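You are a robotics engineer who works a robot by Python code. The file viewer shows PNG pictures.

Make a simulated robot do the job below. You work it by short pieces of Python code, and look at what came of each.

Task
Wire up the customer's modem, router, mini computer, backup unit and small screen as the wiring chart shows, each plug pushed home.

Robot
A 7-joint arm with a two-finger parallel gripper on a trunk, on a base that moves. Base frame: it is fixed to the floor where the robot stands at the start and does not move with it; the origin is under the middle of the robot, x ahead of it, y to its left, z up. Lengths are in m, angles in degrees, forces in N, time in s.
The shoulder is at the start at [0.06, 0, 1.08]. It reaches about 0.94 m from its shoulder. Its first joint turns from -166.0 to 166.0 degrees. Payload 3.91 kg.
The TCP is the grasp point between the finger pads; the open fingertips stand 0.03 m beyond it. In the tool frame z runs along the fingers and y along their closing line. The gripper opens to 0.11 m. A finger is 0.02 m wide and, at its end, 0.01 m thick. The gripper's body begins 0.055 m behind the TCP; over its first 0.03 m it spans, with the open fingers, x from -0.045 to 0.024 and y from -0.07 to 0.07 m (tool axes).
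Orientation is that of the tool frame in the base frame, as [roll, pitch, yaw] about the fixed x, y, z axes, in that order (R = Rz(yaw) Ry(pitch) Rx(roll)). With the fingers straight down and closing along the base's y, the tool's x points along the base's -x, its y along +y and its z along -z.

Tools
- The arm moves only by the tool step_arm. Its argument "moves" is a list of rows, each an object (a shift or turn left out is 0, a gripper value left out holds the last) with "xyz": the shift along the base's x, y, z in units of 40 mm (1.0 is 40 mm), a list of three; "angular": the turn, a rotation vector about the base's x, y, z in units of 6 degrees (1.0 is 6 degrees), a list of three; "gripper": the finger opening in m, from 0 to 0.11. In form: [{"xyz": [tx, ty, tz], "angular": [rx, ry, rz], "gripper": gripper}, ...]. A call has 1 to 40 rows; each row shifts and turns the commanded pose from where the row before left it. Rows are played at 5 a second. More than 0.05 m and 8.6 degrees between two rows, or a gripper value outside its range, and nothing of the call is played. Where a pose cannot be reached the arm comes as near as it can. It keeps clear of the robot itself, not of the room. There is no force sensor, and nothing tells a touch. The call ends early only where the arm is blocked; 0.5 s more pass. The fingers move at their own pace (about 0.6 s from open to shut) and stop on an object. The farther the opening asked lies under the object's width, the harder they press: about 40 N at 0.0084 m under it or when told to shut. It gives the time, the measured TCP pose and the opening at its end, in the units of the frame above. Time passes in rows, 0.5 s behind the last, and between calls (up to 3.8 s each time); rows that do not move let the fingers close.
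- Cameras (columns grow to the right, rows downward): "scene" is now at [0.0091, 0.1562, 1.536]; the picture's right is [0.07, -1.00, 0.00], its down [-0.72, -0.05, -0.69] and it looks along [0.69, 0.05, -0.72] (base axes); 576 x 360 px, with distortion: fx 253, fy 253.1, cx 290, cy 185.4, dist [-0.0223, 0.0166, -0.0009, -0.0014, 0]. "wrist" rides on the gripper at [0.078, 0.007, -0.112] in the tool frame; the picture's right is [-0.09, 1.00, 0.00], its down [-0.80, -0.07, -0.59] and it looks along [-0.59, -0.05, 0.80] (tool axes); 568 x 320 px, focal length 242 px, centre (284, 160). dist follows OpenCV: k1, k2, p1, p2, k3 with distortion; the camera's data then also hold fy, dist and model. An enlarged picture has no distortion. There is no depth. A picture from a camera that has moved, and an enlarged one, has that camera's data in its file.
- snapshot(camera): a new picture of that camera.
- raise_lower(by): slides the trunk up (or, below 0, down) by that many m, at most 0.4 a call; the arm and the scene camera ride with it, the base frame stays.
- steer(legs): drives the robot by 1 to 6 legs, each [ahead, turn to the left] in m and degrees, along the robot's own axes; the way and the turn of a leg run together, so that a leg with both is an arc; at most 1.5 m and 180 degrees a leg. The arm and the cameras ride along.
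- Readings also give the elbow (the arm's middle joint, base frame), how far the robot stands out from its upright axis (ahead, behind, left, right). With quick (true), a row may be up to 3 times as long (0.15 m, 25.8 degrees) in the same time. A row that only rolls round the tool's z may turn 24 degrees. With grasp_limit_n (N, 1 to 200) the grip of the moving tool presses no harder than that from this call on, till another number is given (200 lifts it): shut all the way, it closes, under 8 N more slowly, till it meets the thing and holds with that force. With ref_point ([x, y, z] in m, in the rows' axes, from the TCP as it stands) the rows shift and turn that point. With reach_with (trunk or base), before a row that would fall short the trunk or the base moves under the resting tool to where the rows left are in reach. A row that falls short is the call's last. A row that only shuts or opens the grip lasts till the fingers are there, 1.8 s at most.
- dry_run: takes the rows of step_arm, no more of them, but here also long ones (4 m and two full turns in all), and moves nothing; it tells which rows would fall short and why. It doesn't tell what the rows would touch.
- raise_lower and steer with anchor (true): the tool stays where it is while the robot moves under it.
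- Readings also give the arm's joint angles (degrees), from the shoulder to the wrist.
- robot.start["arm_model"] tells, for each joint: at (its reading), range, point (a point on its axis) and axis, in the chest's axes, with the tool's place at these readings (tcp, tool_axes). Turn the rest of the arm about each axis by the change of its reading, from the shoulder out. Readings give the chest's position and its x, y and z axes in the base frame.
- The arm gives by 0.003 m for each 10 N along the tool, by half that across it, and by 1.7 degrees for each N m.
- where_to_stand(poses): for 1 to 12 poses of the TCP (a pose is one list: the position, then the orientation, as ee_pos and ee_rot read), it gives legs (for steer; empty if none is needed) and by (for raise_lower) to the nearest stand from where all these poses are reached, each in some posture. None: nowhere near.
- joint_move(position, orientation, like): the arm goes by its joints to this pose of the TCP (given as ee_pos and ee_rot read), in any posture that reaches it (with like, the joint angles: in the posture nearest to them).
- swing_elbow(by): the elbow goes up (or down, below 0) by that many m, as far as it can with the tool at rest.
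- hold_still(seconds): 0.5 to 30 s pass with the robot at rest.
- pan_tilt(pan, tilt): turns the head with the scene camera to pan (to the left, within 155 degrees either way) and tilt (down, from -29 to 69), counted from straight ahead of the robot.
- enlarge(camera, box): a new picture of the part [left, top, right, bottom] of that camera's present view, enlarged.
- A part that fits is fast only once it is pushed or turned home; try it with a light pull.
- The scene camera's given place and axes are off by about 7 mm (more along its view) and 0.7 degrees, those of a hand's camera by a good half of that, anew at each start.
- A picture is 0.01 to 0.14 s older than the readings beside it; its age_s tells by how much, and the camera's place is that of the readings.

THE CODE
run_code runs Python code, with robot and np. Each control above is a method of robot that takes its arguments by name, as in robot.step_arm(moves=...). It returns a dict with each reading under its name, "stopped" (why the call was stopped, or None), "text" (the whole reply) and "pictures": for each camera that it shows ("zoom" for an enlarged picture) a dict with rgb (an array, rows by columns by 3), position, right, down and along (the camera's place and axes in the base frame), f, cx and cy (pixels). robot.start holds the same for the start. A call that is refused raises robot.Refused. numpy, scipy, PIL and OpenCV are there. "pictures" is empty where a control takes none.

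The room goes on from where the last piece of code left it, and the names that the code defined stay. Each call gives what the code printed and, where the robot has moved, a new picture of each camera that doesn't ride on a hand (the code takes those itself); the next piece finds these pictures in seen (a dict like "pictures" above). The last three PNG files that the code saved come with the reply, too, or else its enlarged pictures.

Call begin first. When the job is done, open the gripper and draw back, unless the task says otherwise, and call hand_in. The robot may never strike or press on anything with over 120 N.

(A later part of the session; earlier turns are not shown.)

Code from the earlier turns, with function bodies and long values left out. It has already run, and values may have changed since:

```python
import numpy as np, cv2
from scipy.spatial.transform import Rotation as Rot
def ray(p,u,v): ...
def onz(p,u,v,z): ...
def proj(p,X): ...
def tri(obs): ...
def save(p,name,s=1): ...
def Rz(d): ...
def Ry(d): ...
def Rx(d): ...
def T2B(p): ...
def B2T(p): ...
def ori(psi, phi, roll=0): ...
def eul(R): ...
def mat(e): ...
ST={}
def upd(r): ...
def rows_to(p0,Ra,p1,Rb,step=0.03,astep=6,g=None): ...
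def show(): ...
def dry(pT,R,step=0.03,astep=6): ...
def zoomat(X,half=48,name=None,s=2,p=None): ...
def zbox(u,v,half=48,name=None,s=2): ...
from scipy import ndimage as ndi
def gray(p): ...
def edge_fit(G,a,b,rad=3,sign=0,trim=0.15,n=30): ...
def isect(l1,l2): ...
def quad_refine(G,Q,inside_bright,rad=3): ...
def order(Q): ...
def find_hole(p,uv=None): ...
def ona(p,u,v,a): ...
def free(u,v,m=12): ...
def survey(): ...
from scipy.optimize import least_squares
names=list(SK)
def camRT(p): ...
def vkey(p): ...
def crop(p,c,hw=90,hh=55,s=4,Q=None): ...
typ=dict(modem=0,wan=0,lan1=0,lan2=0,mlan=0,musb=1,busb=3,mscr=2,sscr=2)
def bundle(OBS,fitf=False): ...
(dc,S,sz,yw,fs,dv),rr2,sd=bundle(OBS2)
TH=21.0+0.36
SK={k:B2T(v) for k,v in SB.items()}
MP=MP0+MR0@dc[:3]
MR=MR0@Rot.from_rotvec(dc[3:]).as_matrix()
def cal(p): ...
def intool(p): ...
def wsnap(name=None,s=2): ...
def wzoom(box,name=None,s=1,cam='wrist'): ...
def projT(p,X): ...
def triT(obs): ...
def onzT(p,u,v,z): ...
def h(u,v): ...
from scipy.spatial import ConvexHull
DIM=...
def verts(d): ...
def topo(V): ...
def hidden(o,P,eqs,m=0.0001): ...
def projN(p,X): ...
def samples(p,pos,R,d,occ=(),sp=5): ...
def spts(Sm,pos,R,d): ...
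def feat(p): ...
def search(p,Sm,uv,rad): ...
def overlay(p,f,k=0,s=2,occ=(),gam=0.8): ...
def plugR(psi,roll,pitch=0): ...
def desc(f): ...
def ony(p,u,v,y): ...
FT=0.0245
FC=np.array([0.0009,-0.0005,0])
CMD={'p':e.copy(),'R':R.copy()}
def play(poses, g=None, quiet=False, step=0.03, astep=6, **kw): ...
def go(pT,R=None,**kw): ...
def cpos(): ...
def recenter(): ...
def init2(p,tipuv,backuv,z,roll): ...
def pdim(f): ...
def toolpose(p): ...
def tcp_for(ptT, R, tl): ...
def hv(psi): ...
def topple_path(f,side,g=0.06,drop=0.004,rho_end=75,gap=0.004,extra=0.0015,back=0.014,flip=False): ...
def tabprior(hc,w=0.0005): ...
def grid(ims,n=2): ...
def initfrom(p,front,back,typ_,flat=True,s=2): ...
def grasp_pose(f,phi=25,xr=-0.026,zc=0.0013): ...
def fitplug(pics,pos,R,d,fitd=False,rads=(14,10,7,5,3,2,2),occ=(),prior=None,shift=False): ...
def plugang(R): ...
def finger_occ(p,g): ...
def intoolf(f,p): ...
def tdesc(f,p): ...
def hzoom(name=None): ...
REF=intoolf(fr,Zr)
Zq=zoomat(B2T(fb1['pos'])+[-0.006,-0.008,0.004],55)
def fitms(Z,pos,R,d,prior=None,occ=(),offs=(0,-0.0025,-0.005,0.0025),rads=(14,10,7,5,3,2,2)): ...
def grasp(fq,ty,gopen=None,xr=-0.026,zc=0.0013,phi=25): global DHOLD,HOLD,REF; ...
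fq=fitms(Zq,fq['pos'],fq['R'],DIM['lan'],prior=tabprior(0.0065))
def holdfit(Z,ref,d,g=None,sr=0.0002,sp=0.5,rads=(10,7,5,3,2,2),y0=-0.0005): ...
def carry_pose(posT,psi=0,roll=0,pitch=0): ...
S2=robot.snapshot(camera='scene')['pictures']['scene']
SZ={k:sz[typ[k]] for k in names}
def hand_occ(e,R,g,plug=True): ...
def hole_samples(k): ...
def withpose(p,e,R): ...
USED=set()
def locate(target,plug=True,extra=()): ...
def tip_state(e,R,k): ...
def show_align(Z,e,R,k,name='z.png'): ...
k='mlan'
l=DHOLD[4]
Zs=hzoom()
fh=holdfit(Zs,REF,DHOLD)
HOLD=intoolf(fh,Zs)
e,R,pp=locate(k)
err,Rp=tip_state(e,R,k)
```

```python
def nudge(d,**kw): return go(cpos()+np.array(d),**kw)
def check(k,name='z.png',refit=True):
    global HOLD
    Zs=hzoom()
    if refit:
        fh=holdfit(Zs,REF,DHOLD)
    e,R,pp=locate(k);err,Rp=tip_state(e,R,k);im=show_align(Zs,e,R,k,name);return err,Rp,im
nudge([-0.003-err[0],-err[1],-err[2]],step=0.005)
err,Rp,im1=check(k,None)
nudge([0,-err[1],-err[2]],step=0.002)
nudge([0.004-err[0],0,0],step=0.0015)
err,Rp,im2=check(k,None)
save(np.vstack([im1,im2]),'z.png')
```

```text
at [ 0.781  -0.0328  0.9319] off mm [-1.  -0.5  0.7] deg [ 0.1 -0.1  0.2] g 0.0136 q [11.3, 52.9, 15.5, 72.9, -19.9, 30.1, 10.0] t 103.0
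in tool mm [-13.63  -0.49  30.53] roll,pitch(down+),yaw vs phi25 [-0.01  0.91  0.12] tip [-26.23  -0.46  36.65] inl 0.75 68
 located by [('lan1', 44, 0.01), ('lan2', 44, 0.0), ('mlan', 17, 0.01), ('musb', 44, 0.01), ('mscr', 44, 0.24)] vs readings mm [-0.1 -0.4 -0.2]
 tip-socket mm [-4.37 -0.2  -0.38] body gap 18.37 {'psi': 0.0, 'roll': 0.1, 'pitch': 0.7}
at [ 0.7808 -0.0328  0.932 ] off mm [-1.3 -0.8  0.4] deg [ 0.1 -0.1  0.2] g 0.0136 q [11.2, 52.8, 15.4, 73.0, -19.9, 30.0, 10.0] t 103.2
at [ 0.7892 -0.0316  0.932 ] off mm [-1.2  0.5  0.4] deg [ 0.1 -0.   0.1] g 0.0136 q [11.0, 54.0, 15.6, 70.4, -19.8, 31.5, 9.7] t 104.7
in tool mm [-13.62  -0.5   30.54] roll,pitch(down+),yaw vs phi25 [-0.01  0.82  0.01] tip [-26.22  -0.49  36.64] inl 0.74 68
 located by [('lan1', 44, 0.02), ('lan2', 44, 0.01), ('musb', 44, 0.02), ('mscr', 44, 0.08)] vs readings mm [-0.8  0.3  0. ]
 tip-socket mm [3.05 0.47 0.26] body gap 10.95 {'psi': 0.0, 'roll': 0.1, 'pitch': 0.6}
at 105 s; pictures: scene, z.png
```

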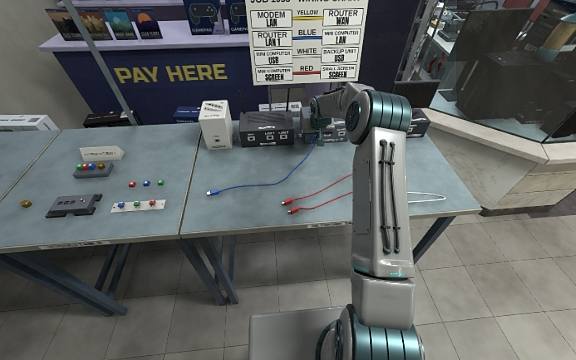

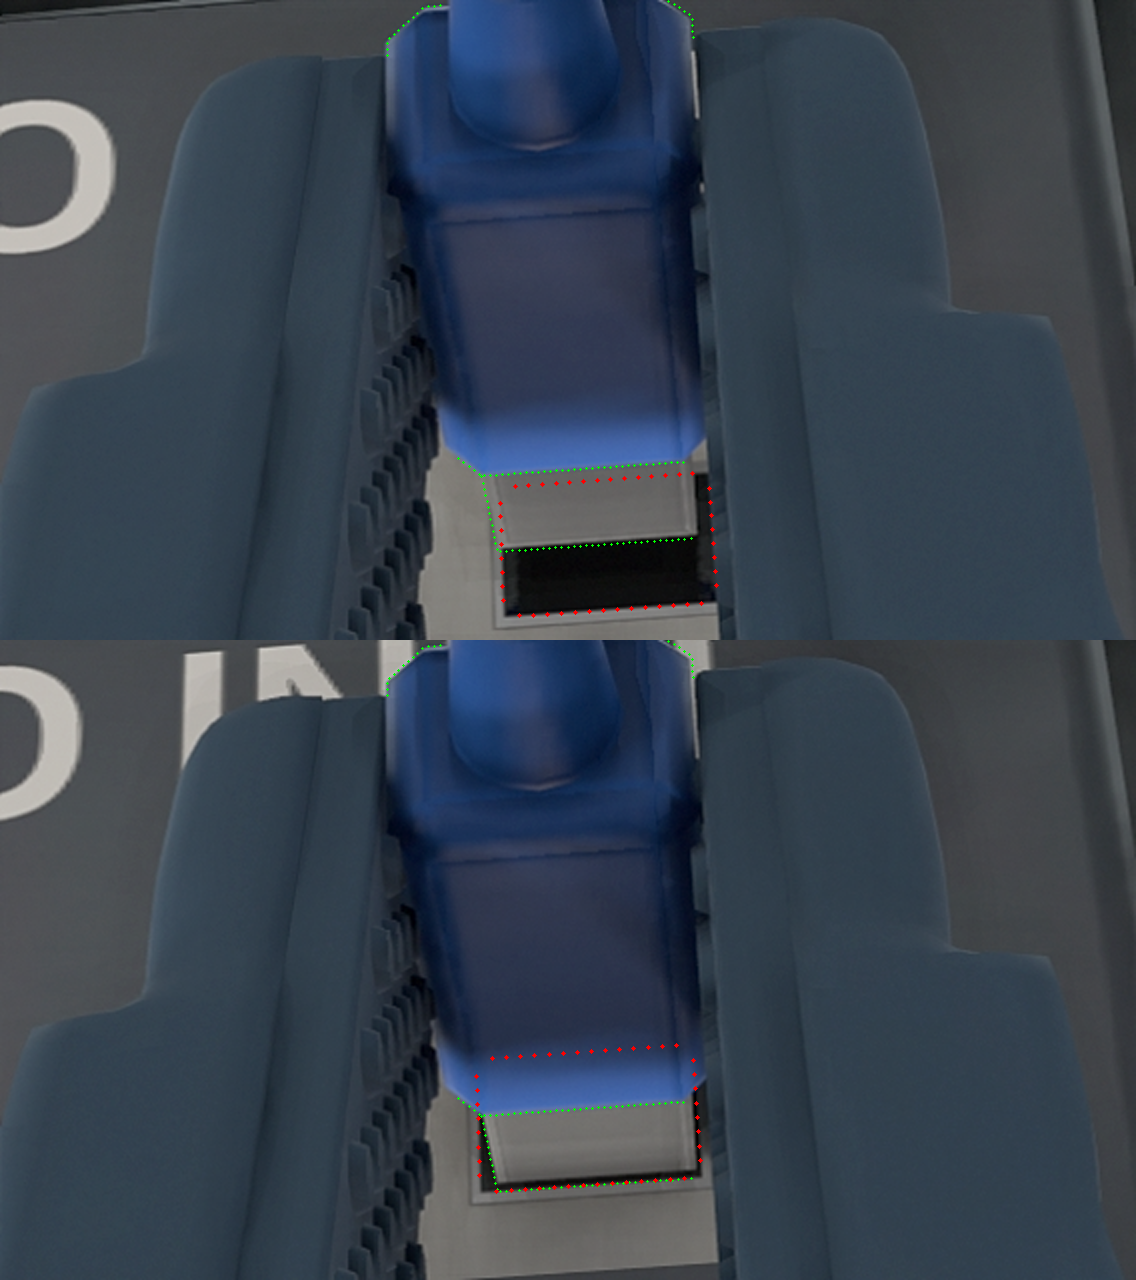

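```python
nudge([0.006,-0.0002,-0.0001],step=0.0015)
err,Rp,im1=check(k,None)
nudge([0.005,0,0],step=0.001)
err,Rp,im2=check(k,None)
save(np.vstack([im1,im2]),'z.png')
```

```text
at [ 0.7941 -0.0315  0.9324] off mm [-2.3  0.8  0.9] deg [0.  0.2 0.1] g 0.0136 q [10.9, 55.0, 15.8, 68.4, -19.6, 32.9, 9.2] t 106.0
in tool mm [-13.63  -0.51  30.54] roll,pitch(down+),yaw vs phi25 [-0.    0.93  0.01] tip [-26.22  -0.51  36.66] inl 0.43 68
 located by [('lan2', 44, 0.01), ('musb', 44, 0.01), ('mscr', 44, 0.24)] vs readings mm [-1.3 -0.5  0.3]
 tip-socket mm [7.61 0.19 0.3 ] body gap 6.39 {'psi': 0.0, 'roll': 0.1, 'pitch': 0.4}
at [ 0.7972 -0.0317  0.9322] off mm [-4.2  0.5  0.7] deg [0.  0.2 0.1] g 0.0136 q [10.7, 55.8, 15.9, 66.7, -19.5, 33.7, 8.8] t 107.5
in tool mm [-13.67  -0.51  30.52] roll,pitch(down+),yaw vs phi25 [-0.02  0.97  0.02] tip [-26.25  -0.51  36.65] inl 0.4 68
 located by [('lan2', 44, 0.01), ('musb', 44, 0.01), ('mscr', 44, 0.23)] vs readings mm [-1.7 -0.2 -0.6]
 tip-socket mm [12.22  0.15  0.38] body gap 1.78 {'psi': 0.0, 'roll': 0.1, 'pitch': 0.4}
at 107 s; pictures: scene, z.png
```

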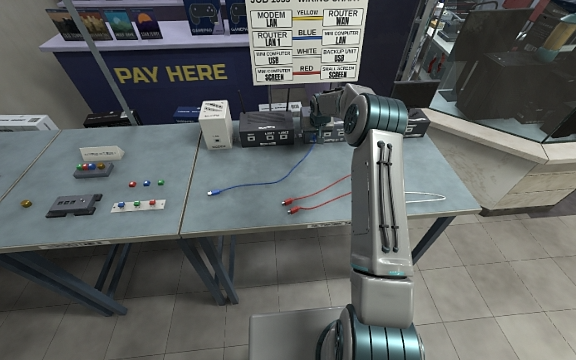

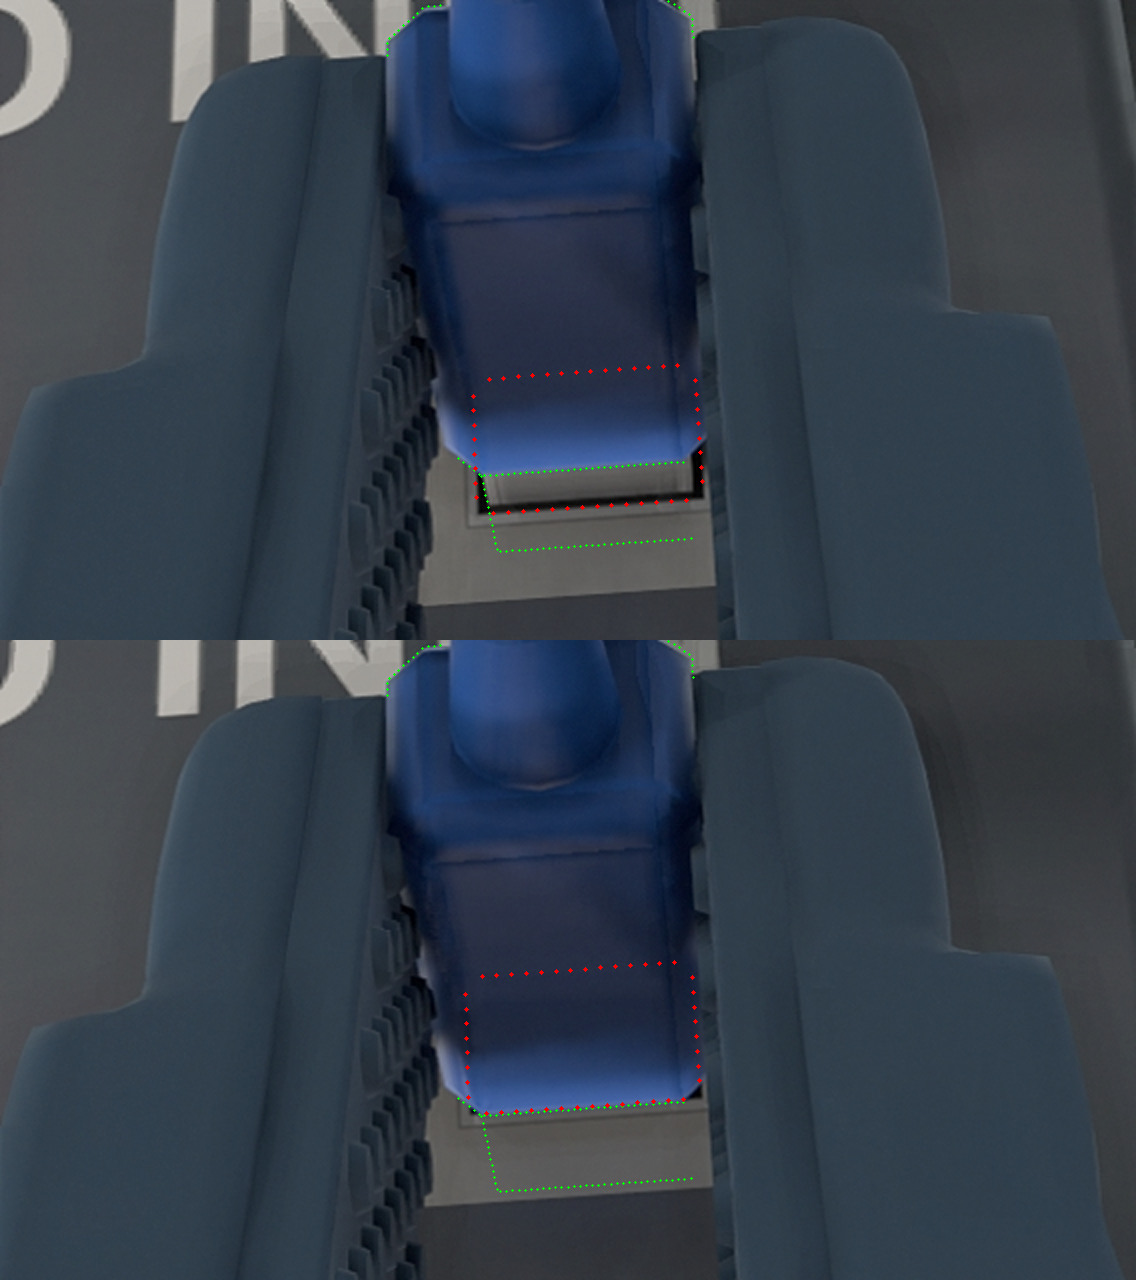

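```python
ims=[]
for i in range(3):
    nudge([0.0015,0,0],step=0.0005)
    err,Rp,im=check(k,None);ims.append(im[320:,284:852])
save(grid(ims,3),'z.png')
```

```text
at [ 0.7998 -0.0328  0.9328] off mm [-3.1 -0.5  1.3] deg [0.  0.3 0.1] g 0.0136 q [10.7, 55.9, 16.0, 66.4, -19.5, 34.1, 8.7] t 108.1
in tool mm [-13.78  -0.5   30.44] roll,pitch(down+),yaw vs phi25 [-0.02  0.41  0.03] tip [-26.43  -0.49  36.44] inl 0.67 69
 located by [('lan2', 44, 0.07), ('musb', 44, 0.05), ('mscr', 44, 0.24)] vs readings mm [-1.9  0.1 -0.1]
 tip-socket mm [13.47 -0.15  0.07] body gap 0.53 {'psi': 0.0, 'roll': 0.1, 'pitch': 0.3}
at [ 0.8004 -0.0327  0.933 ] off mm [-4.  -0.4  1.5] deg [0.1 0.6 0.1] g 0.0136 q [10.7, 56.2, 16.0, 65.8, -19.4, 34.6, 8.6] t 108.9
in tool mm [-13.63  -0.51  30.55] roll,pitch(down+),yaw vs phi25 [-0.02  1.21  0.06] tip [-26.19  -0.49  36.74] inl 0.72 68
 located by [('lan2', 44, 0.01), ('musb', 44, 0.01), ('mscr', 44, 0.18)] vs readings mm [-2.   0.3 -0.1]
 tip-socket mm [13.69  0.13  0.35] body gap 0.31 {'psi': 0.1, 'roll': 0.1, 'pitch': 0.2}
at [ 0.7998 -0.0324  0.9328] off mm [-6.1 -0.2  1.3] deg [0.  0.8 0.1] g 0.0136 q [10.6, 56.3, 16.0, 65.5, -19.4, 34.9, 8.6] t 109.6
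in tool mm [-13.6   -0.51  30.57] roll,pitch(down+),yaw vs phi25 [-0.01  1.34  0.06] tip [-26.15  -0.5   36.78] inl 0.72 68
 located by [('lan2', 44, 0.03), ('musb', 44, 0.06), ('mscr', 44, 0.13)] vs readings mm [-2.3  0.   0.2]
 tip-socket mm [13.72  0.19  0.35] body gap 0.28 {'psi': 0.0, 'roll': 0.1, 'pitch': 0.1}
at 110 s; pictures: scene, z.png
```

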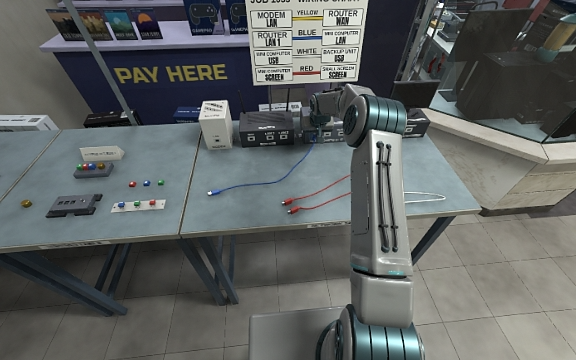

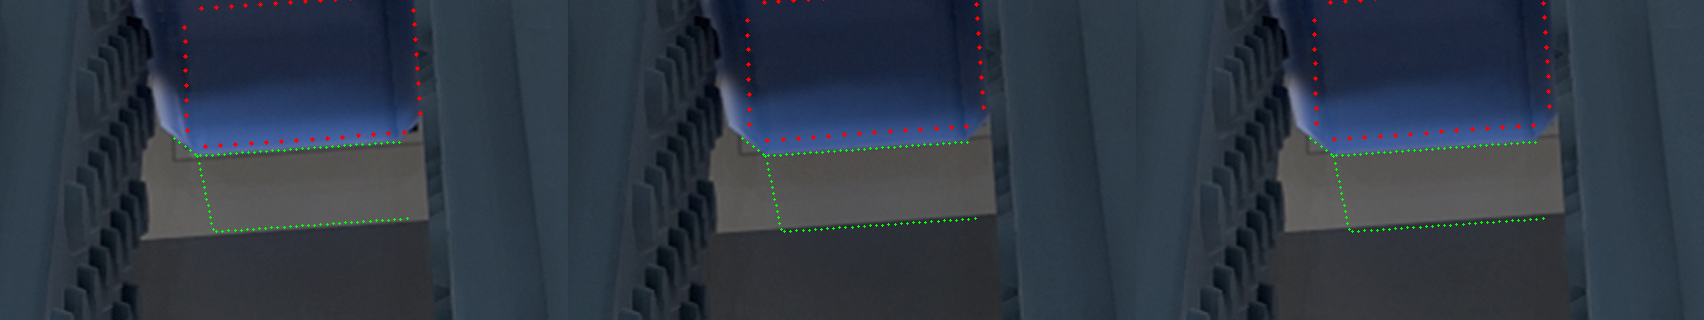

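```python
nudge([-0.0045,0,0],step=0.001)
err,Rp,im1=check(k,None)
nudge([-0.0015,0,0],step=0.0005)
err,Rp,im2=check(k,None)
nudge([-0.001,0,0],step=0.0003)
err,Rp,im3=check(k,None)
save(grid([i[320:,284:852] for i in (im1,im2,im3)],3),'z.png')
```

```text
at [ 0.7997 -0.0324  0.9325] off mm [-1.7 -0.1  1. ] deg [0.1 0.3 0. ] g 0.0136 q [10.7, 55.9, 15.9, 66.4, -19.5, 34.0, 8.8] t 110.7
in tool mm [-13.62  -0.52  30.55] roll,pitch(down+),yaw vs phi25 [-0.02  1.3   0.07] tip [-26.17  -0.5   36.76] inl 0.74 68
 located by [('lan2', 44, 0.01), ('musb', 44, 0.0), ('mscr', 44, 0.25)] vs readings mm [-0.5 -0.   0.4]
 tip-socket mm [13.73  0.16  0.39] body gap 0.27 {'psi': 0.0, 'roll': 0.1, 'pitch': 0.4}
at [ 0.7995 -0.0324  0.9324] off mm [-0.4 -0.2  0.9] deg [0.1 0.2 0.1] g 0.0136 q [10.7, 55.7, 15.8, 66.9, -19.5, 33.4, 9.0] t 111.6
in tool mm [-13.64  -0.51  30.54] roll,pitch(down+),yaw vs phi25 [-0.03  1.13  0.06] tip [-26.21  -0.49  36.71] inl 0.72 68
 located by [('lan2', 44, 0.01), ('musb', 44, 0.0), ('mscr', 44, 0.26)] vs readings mm [-0.3 -0.1  0.1]
 tip-socket mm [13.74  0.16  0.39] body gap 0.26 {'psi': 0.0, 'roll': 0.1, 'pitch': 0.5}
at [ 0.7995 -0.0324  0.9323] off mm [ 0.6 -0.2  0.8] deg [0.1 0.1 0.1] g 0.0136 q [10.7, 55.6, 15.7, 67.1, -19.6, 33.2, 9.0] t 112.5
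in tool mm [-13.66  -0.51  30.53] roll,pitch(down+),yaw vs phi25 [-0.03  0.99  0.06] tip [-26.25  -0.49  36.66] inl 0.72 68
 located by [('lan2', 44, 0.01), ('musb', 44, 0.01), ('mscr', 44, 0.12)] vs readings mm [-0.  -0.1  0.1]
 tip-socket mm [13.68  0.17  0.4 ] body gap 0.32 {'psi': 0.0, 'roll': 0.1, 'pitch': 0.6}
at 113 s; pictures: scene, z.png
```

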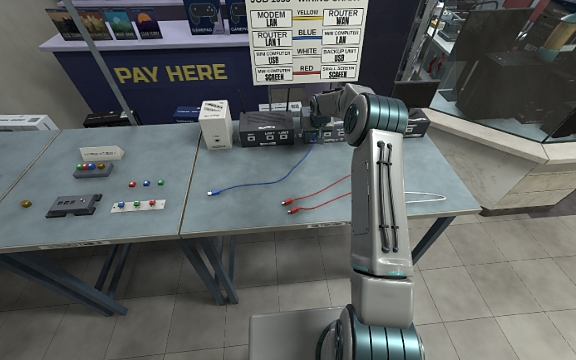

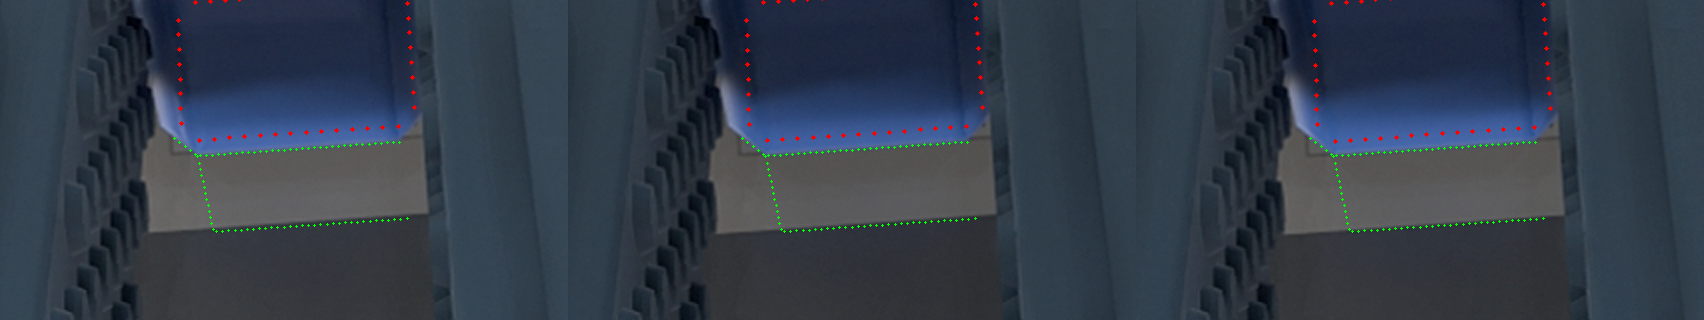

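```python
def release(W,extra=0.012):
    c,R=cpos(),CMD['R']
    play([(c,R,W-0.004),(c,R,W+0.001),(c,R,W+0.006),(c,R,W+extra),(c,R,W+extra)],quiet=True)
    nudge([-0.010,0,0.022],step=0.005,quiet=True)
    nudge([-0.02,0,0.025],step=0.012)
nudge([0.002,0,0],step=0.001)
release(0.015);USED.add('mlan')
go(cpos()+[-0.02,0.05,0.0],ori(-20,28),g=0.09)
Wv=wsnap('w.png');Zv=zoomat(SK['mlan']-[0.012,0,0],47,'z.png',p=Wv)
```

```text
at [ 0.7995 -0.0324  0.9324] off mm [-1.4 -0.2  0.9] deg [0.1 0.2 0.2] g 0.0136 q [10.7, 55.8, 15.8, 66.6, -19.5, 33.6, 8.8] t 113.2
at [ 0.7715 -0.0311  0.9786] off mm [0.6 1.2 0.1] deg [0.  0.2 0.1] g 0.0271 q [12.0, 47.7, 16.4, 74.7, -18.5, 33.6, 9.1] t 117.2
at [0.7506 0.0184 0.9795] off mm [-0.3  0.7  1. ] deg [ 0.2 -0.3  0.3] g 0.0902 q [-6.1, 44.0, -1.3, 80.5, -20.4, 31.1, 40.0] t 118.6
at 119 s; pictures: scene, w.png, z.png
```

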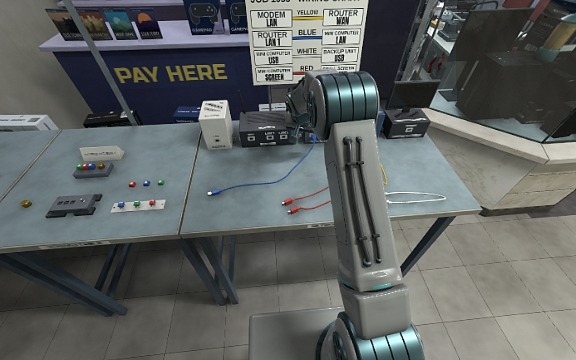

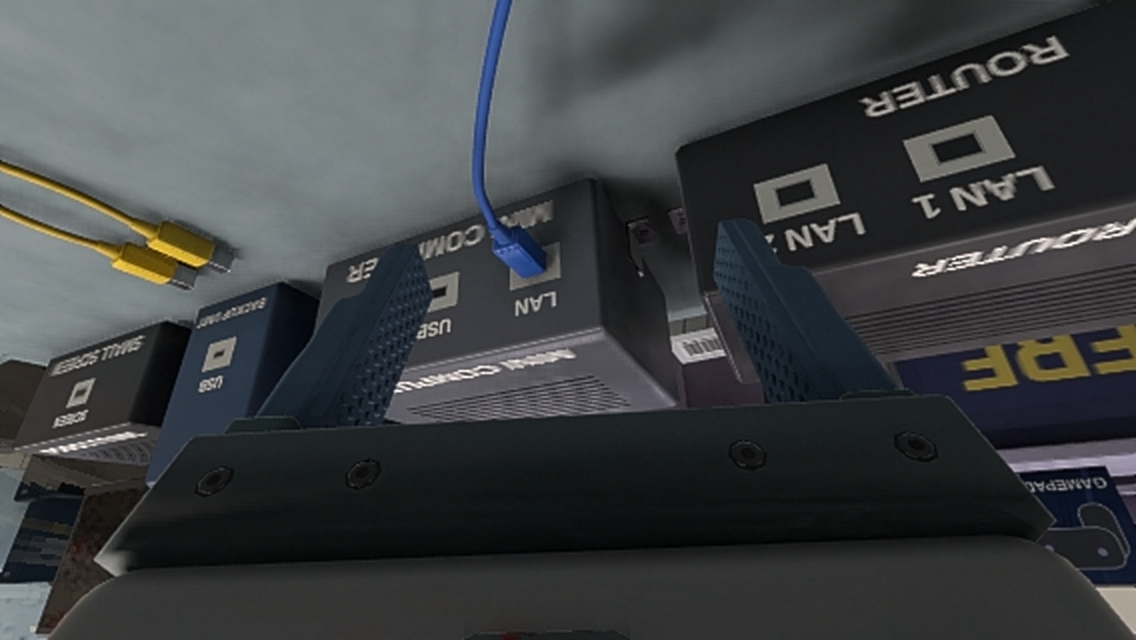

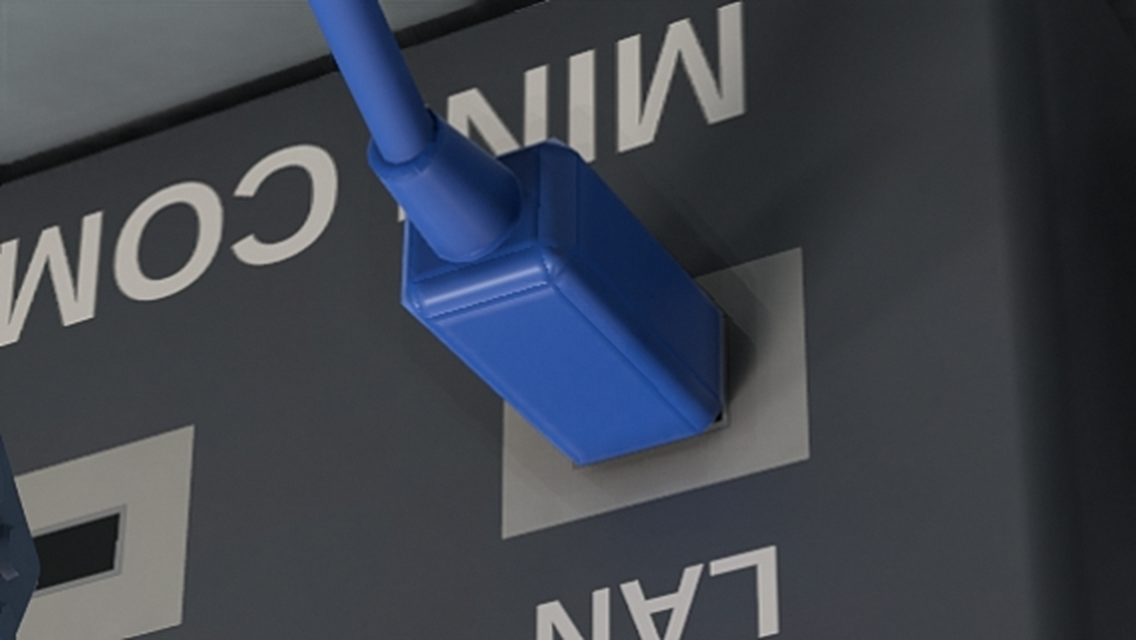

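```python
S=seen['scene']
a=onzT(S,209,194,0.868);b=onzT(S,219,191,0.868);print(a,b)
go([0.62,0.25,1.0],ori(40,15))
go([0.58,0.34,0.945],ori(90,15))
Wv=wsnap('w.png');Zv=zoomat((a+b)/2,60,'z.png',p=Wv)
```

```text
[0.5907 0.3659 0.868 ] [0.6012 0.3329 0.868 ]
at [0.6196 0.2514 1.0009] off mm [-0.4  1.4  0.9] deg [ 0.3 -0.   0.2] g 0.0902 q [-3.2, 38.8, 29.5, 88.9, -20.2, 42.9, -2.5] t 121.2
at [0.5795 0.3413 0.9469] off mm [-0.5  1.3  1.9] deg [ 0.1  0.2 -0. ] g 0.0902 q [-2.8, 52.7, 44.5, 82.6, -28.1, 49.2, -41.5] t 123.5
at 123 s; pictures: scene, w.png, z.png
```

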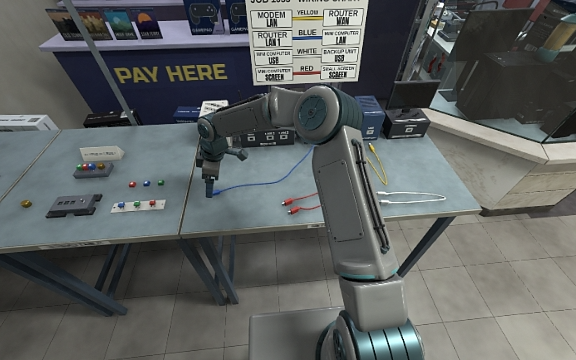

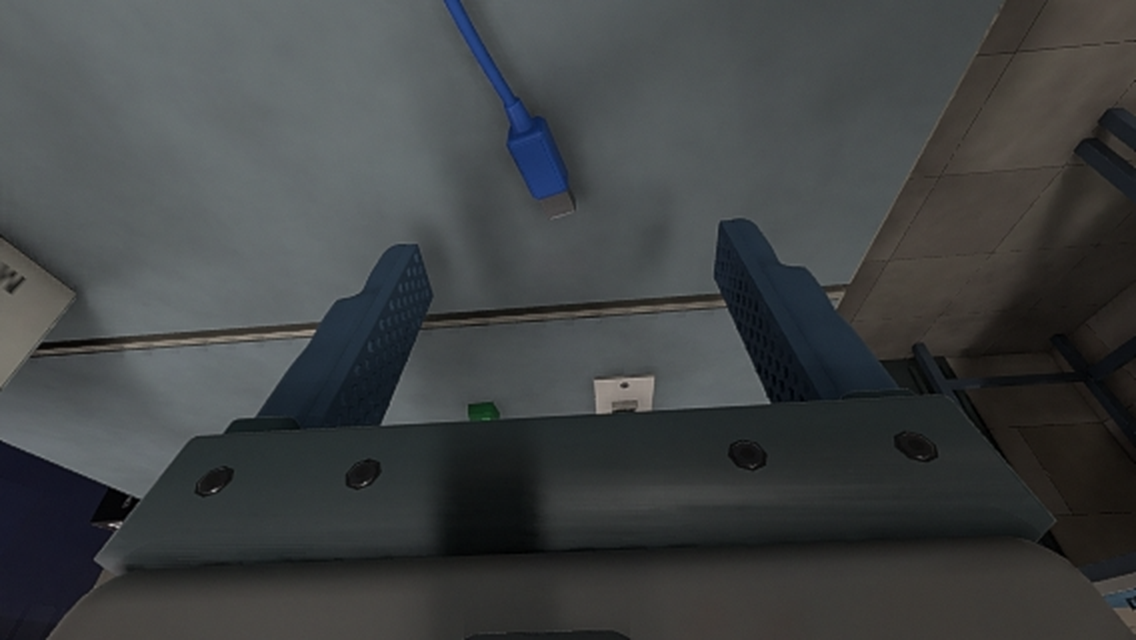

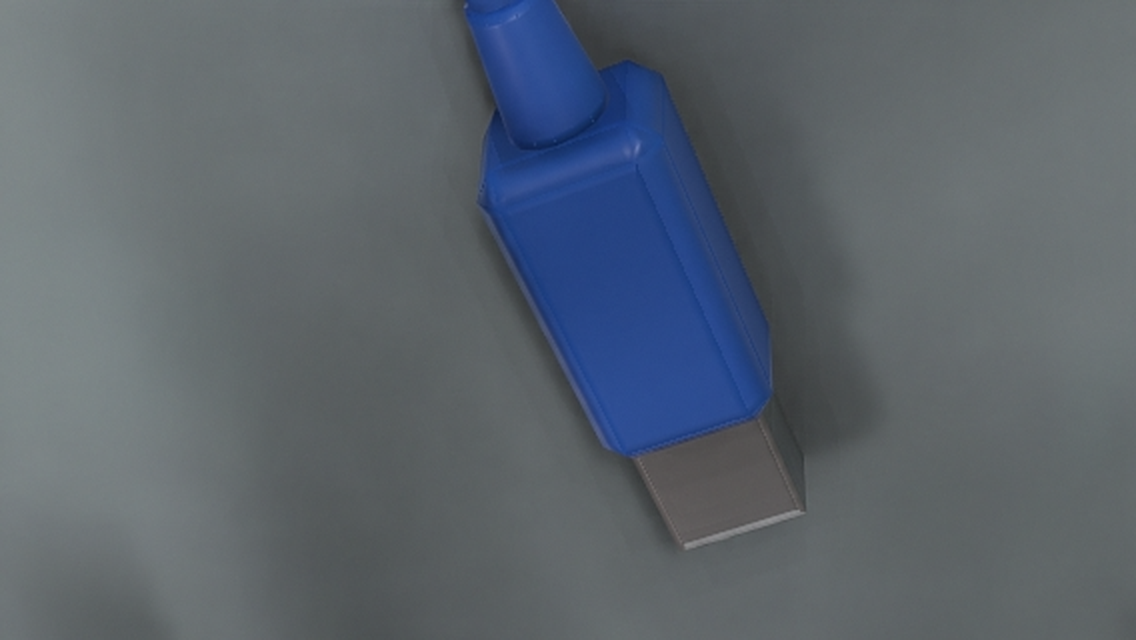

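```python
def pregrasp(f,ty,phi=25,gx=0.019):
    d=DIM[ty];G,RG=grasp_pose(f,phi)
    go(G+[0,0,0.035],RG,g=d[1]+gx,quiet=True)
    go(G+[0,0,0.018],RG,step=0.01)
    fw,_=hv(plugang(f['R'])['psi'])
    Zq=zoomat(B2T(f['pos'])-fw*0.010+[0,0,0.003],55)
    oc=finger_occ(Zq,ST['g'])
    fq=fitms(Zq,f['pos'],f['R'],d,prior=tabprior(d[2]/2),occ=oc,rads=(20,14,10,7,5,3,2,2));desc(fq)
    save(overlay(Zq,fq,occ=oc),'z0.png');return fq
pos,R=initfrom(Zv,(695,436),(565,165),'lan')
f=fitms(Zv,pos,R,DIM['lan'],prior=tabprior(0.0065));desc(f)
fq=pregrasp(f,'lan')
if fq['inl']>0.6: grasp(fq,'lan')
```

```text
pos [0.5866 0.3588 0.8675] {'psi': 104.4, 'roll': -3.6, 'pitch': -0.8} inl 0.73 153
at [0.5926 0.3324 0.9101] off mm [-0.2 -0.4  2.1] deg [ 0.1  0.3 -0. ] g 0.034 q [4.8, 62.9, 52.5, 80.0, -27.1, 48.6, -62.7] t 125.3
pos [0.5866 0.3594 0.8676] {'psi': 104.6, 'roll': -1.1, 'pitch': -0.2} inl 0.66 133
at [0.594  0.3338 0.8923] off mm [1.1 0.4 2.3] deg [0.1 0.3 0.3] g 0.034 q [4.3, 64.5, 51.7, 79.6, -27.7, 47.6, -63.6] t 126.5
pos [0.587  0.357  0.8693] {'psi': 105.0, 'roll': -0.4, 'pitch': -1.0} inl 0.78 166
in tool mm [-12.92  -0.61  30.11] roll,pitch(down+),yaw vs phi25 [-0.57  1.11  0.21] tip [-25.49  -0.56  36.27] inl 0.78 166
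at [0.5918 0.3335 0.892 ] off mm [-1.   0.1  2. ] deg [0.2 0.1 0.3] g 0.014 q [4.3, 64.4, 51.7, 79.9, -27.8, 47.4, -63.5] t 128.1
at [0.5926 0.3333 0.9112] off mm [-0.3 -0.1  1.2] deg [0.1 0.3 0.3] g 0.014 q [4.6, 62.8, 52.5, 79.6, -26.9, 49.1, -63.2] t 129.4
in tool mm [-12.81  -0.49  30.22] roll,pitch(down+),yaw vs phi25 [-0.03  1.5   0.07] tip [-25.34  -0.47  36.46] inl 0.7 73
at 129 s; pictures: scene, z0.png, z.png
```

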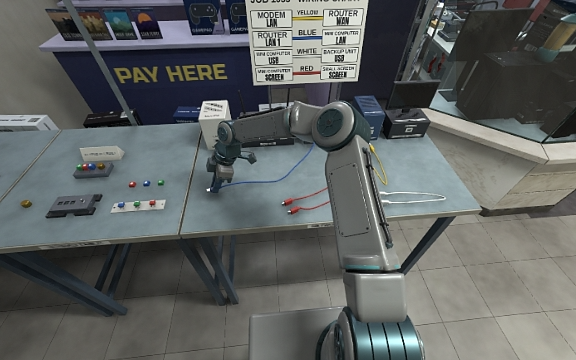

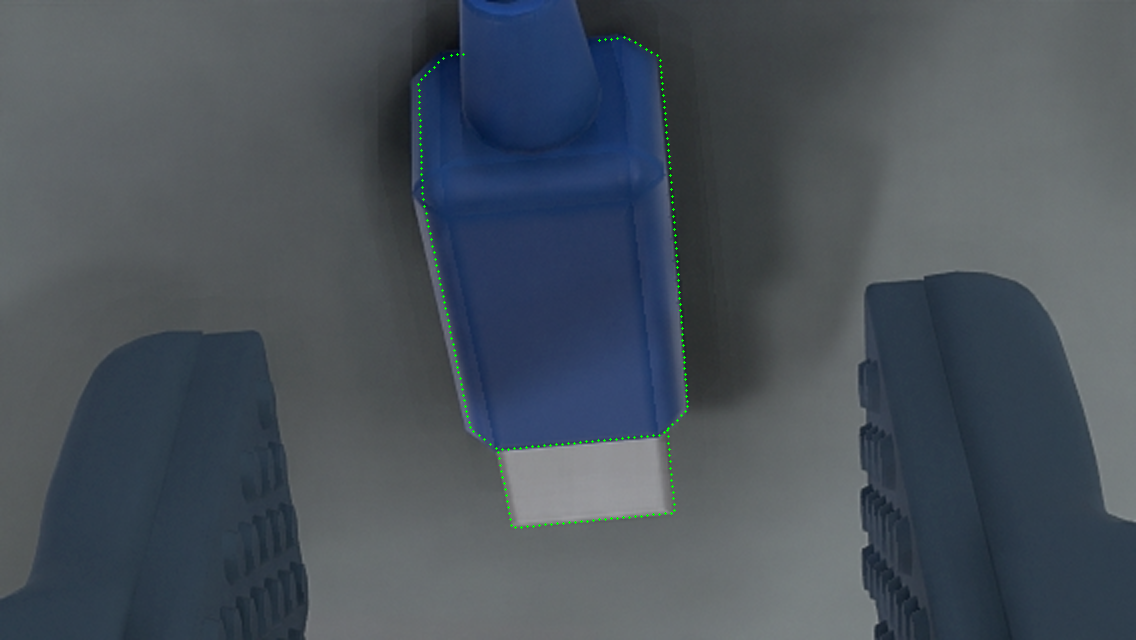

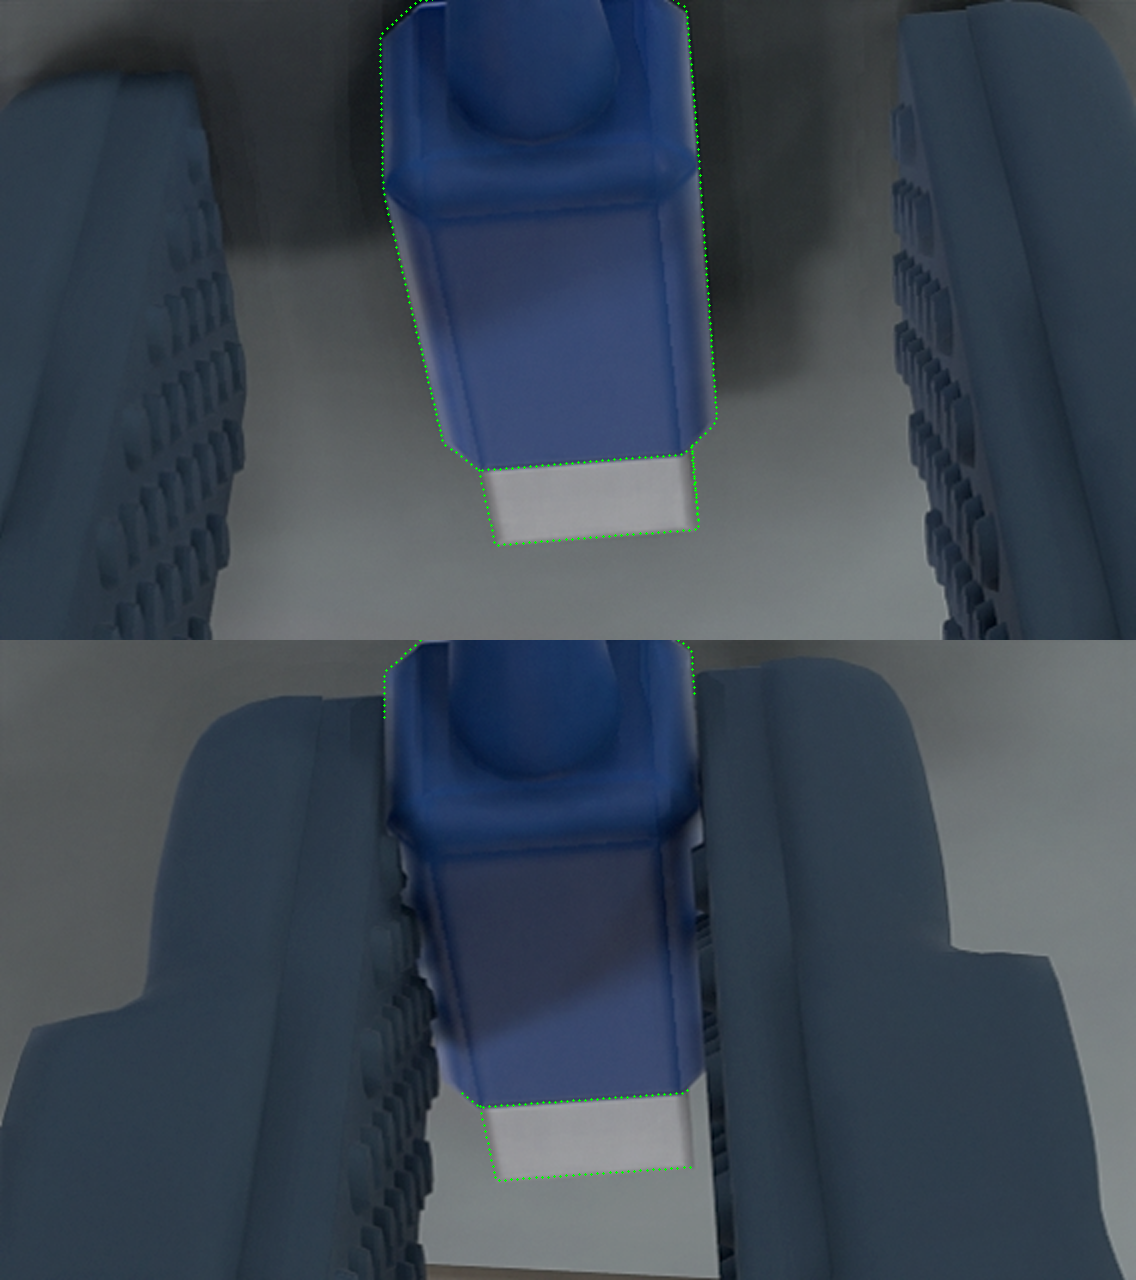

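```python
ZT=0.8625
def align(k):
    global HOLD,err
    l=DHOLD[4]
    play([carry_pose(SK[k]-[l+0.018,0,0])],step=0.008,quiet=True)
    Zs=hzoom();fh=holdfit(Zs,REF,DHOLD);HOLD=intoolf(fh,Zs)
    e,R,pp=locate(k);err,Rp=tip_state(e,R,k);im0=show_align(pp.get(k,Zs),e,R,k,None)
    nudge([-0.003-err[0],-err[1],-err[2]],step=0.004,quiet=True)
    err,Rp,im1=check(k,None)
    if max(abs(err[1]),abs(err[2]))>0.0003:
        nudge([0,-err[1],-err[2]],step=0.0004,quiet=True);robot.hold_still(seconds=0.5)
        err,Rp,im1=check(k,None)
    save(np.vstack([im0,im1]),'z.png')
k='lan1'
play([carry_pose([0.60,0.34,0.905],100),carry_pose([0.67,0.28,0.91],65),carry_pose([0.735,0.20,0.91],28),carry_pose([0.77,SK[k][1],SK[k][2]],0)],step=0.015,astep=4)
align(k)
```

```text
at [0.7425 0.1433 0.9327] off mm [-2.6  0.2  0.9] deg [-0.1  0.  -0. ] g 0.014 q [-13.6, 48.6, 0.7, 79.3, -14.4, 27.0, 24.9] t 135.5
in tool mm [-12.82  -0.5   30.21] roll,pitch(down+),yaw vs phi25 [-0.04  1.7   0.14] tip [-25.33  -0.46  36.5 ] inl 0.64 73
 located by [('wan', 44, 0.05), ('lan1', 36, 0.01), ('lan2', 27, 0.01)] vs readings mm [ 0.1  0.  -0.2]
 tip-socket mm [-18.82   0.17   0.72] body gap 32.82 {'psi': 0.2, 'roll': 0.0, 'pitch': -0.2}
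in tool mm [-12.9   -0.53  30.11] roll,pitch(down+),yaw vs phi25 [-0.01  1.12  0.14] tip [-25.47  -0.5   36.28] inl 0.75 73
 located by [('wan', 44, 0.01), ('lan1', 16, 0.0), ('lan2', 44, 0.0)] vs readings mm [-0.6  0.2 -0.8]
 tip-socket mm [-3.24  0.08 -0.08] body gap 17.24 {'psi': 0.2, 'roll': -0.0, 'pitch': -0.2}
at 138 s; pictures: scene, z.png
```

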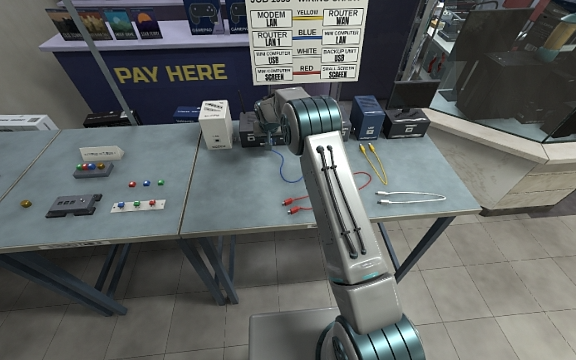

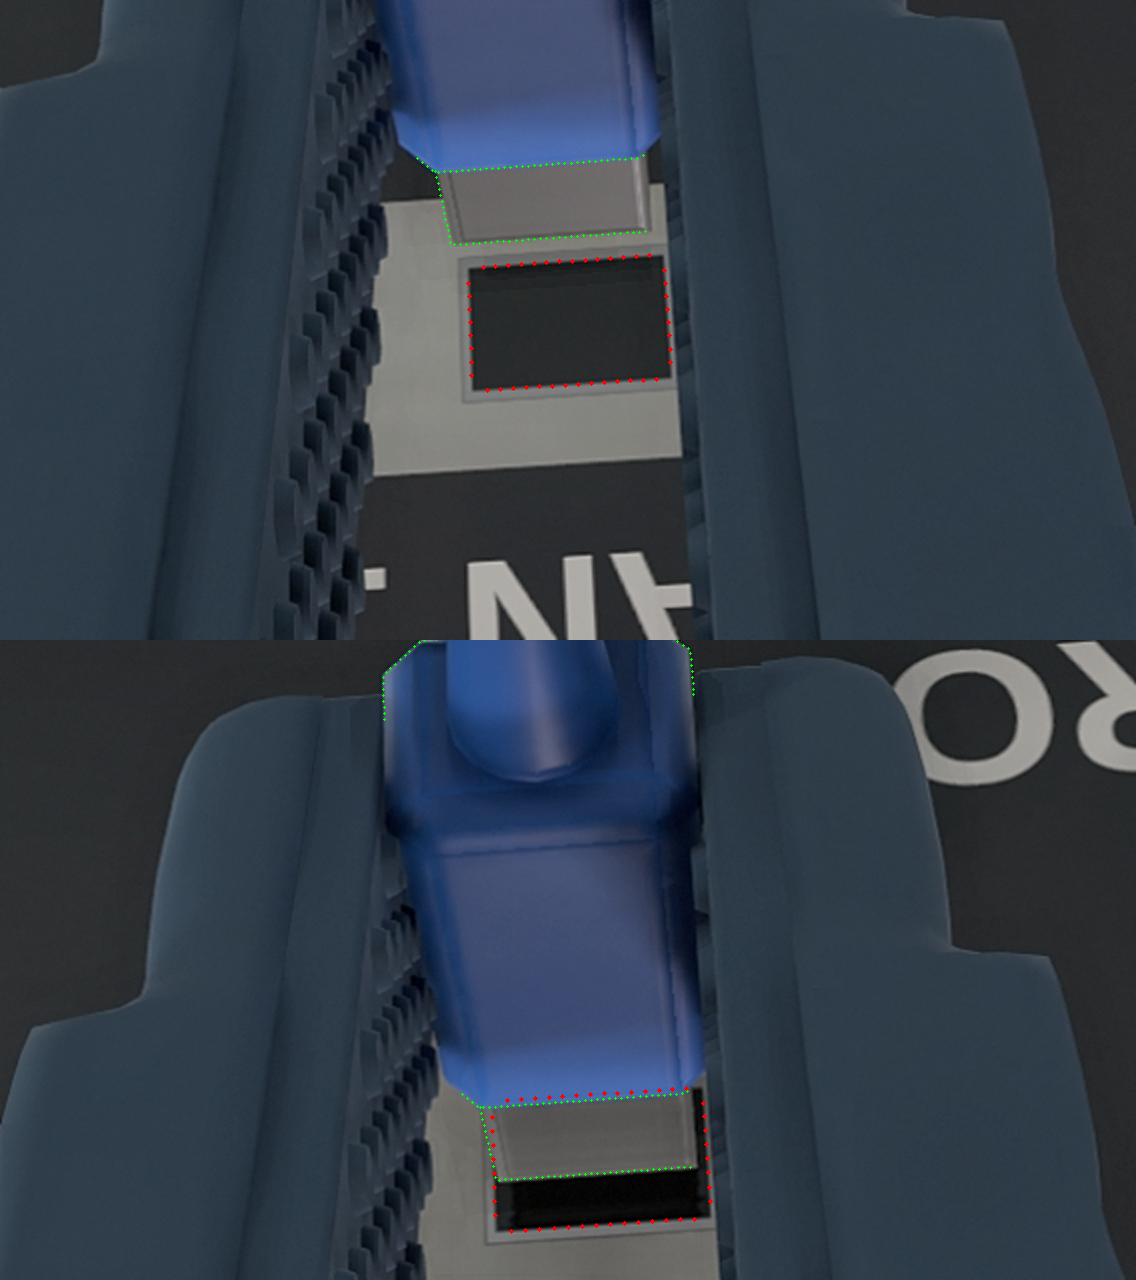

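```python
def push(k,over=0.0055,first=0.004):
    global err,CT
    l=DHOLD[4];CT=err[0];ims=[];hist=[]
    for tgt in (min(first,l*0.5),l*0.75,l+0.001,l+0.0025,l+0.004,l+over):
        nudge([tgt-CT,0,0],step=0.001 if tgt<l+0.002 else 0.0005,quiet=True);CT=tgt
        print('aim',round(CT*1000,1));err,Rp,im=check(k,None);ims.append(im[200:,284:852]);hist.append(err[0])
        if tgt<l and CT-err[0]>0.003: print('LAGGING - stop');break
    save(grid(ims,3),'z.png');print('depths',np.round(np.array(hist)*1000,2))
def pulltest(k,pull=0.0018):
    global err,CT
    d0=err[0];nudge([d0-pull-CT,0,0],step=0.0007,quiet=True);CT=d0-pull
    err,Rp,im=check(k,None);print('moved out by mm',round((d0-err[0])*1000,2))
    nudge([d0+0.0005-CT,0,0],step=0.0007,quiet=True);CT=d0+0.0005
    return d0-err[0]
push(k)
```

```text
aim 4.0
in tool mm [-12.85  -0.51  30.17] roll,pitch(down+),yaw vs phi25 [-0.    1.22  0.15] tip [-25.41  -0.47  36.36] inl 0.81 73
 located by [('wan', 44, 0.01), ('lan1', 17, 0.0), ('lan2', 44, 0.01)] vs readings mm [-0.2  0.3  0.1]
 tip-socket mm [ 2.96  0.46 -0.01] body gap 11.04 {'psi': 0.1, 'roll': -0.1, 'pitch': -0.5}
aim 10.5
in tool mm [-12.87  -0.52  30.14] roll,pitch(down+),yaw vs phi25 [0.  1.1 0.1] tip [-25.44  -0.5   36.3 ] inl 0.48 73
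 located by [('wan', 44, 0.02), ('lan2', 44, 0.02)] vs readings mm [-1.1  0.7 -0.1]
 tip-socket mm [ 7.84  0.33 -0.02] body gap 6.16 {'psi': 0.2, 'roll': -0.1, 'pitch': -0.6}
aim 15.0
in tool mm [-12.93  -0.52  30.1 ] roll,pitch(down+),yaw vs phi25 [0.   1.07 0.1 ] tip [-25.5   -0.49  36.25] inl 0.47 73
 located by [('wan', 44, 0.01), ('lan2', 44, 0.06)] vs readings mm [-1.8  0.2 -0.5]
 tip-socket mm [ 9.46  0.34 -0.05] body gap 4.54 {'psi': 0.2, 'roll': -0.1, 'pitch': -0.8}
aim 16.5
in tool mm [-12.89  -0.53  30.12] roll,pitch(down+),yaw vs phi25 [-0.01  1.08  0.1 ] tip [-25.46  -0.51  36.28] inl 0.47 73
 located by [('wan', 44, 0.01), ('lan2', 44, 0.01)] vs readings mm [-1.7 -0.2 -0. ]
 tip-socket mm [12.18  0.34  0.01] body gap 1.82 {'psi': 0.2, 'roll': -0.1, 'pitch': -0.6}
aim 18.0
in tool mm [-12.88  -0.52  30.15] roll,pitch(down+),yaw vs phi25 [-0.    1.25  0.09] tip [-25.44  -0.5   36.34] inl 0.71 73
 located by [('wan', 44, 0.03), ('lan2', 44, 0.04)] vs readings mm [-1.7  0.3  0.1]
 tip-socket mm [13.55  0.35 -0.01] body gap 0.45 {'psi': 0.1, 'roll': -0.1, 'pitch': -0.8}
aim 19.5
in tool mm [-12.87  -0.52  30.15] roll,pitch(down+),yaw vs phi25 [-0.02  1.31  0.09] tip [-25.42  -0.5   36.36] inl 0.71 73
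 located by [('wan', 44, 0.01), ('lan2', 44, 0.03)] vs readings mm [-1.7  0.1 -0. ]
 tip-socket mm [13.59  0.38  0.  ] body gap 0.41 {'psi': 0.1, 'roll': 0.1, 'pitch': -0.8}
depths [ 2.96  7.84  9.46 12.18 13.55 13.59]
at 145 s; pictures: scene, z.png
```

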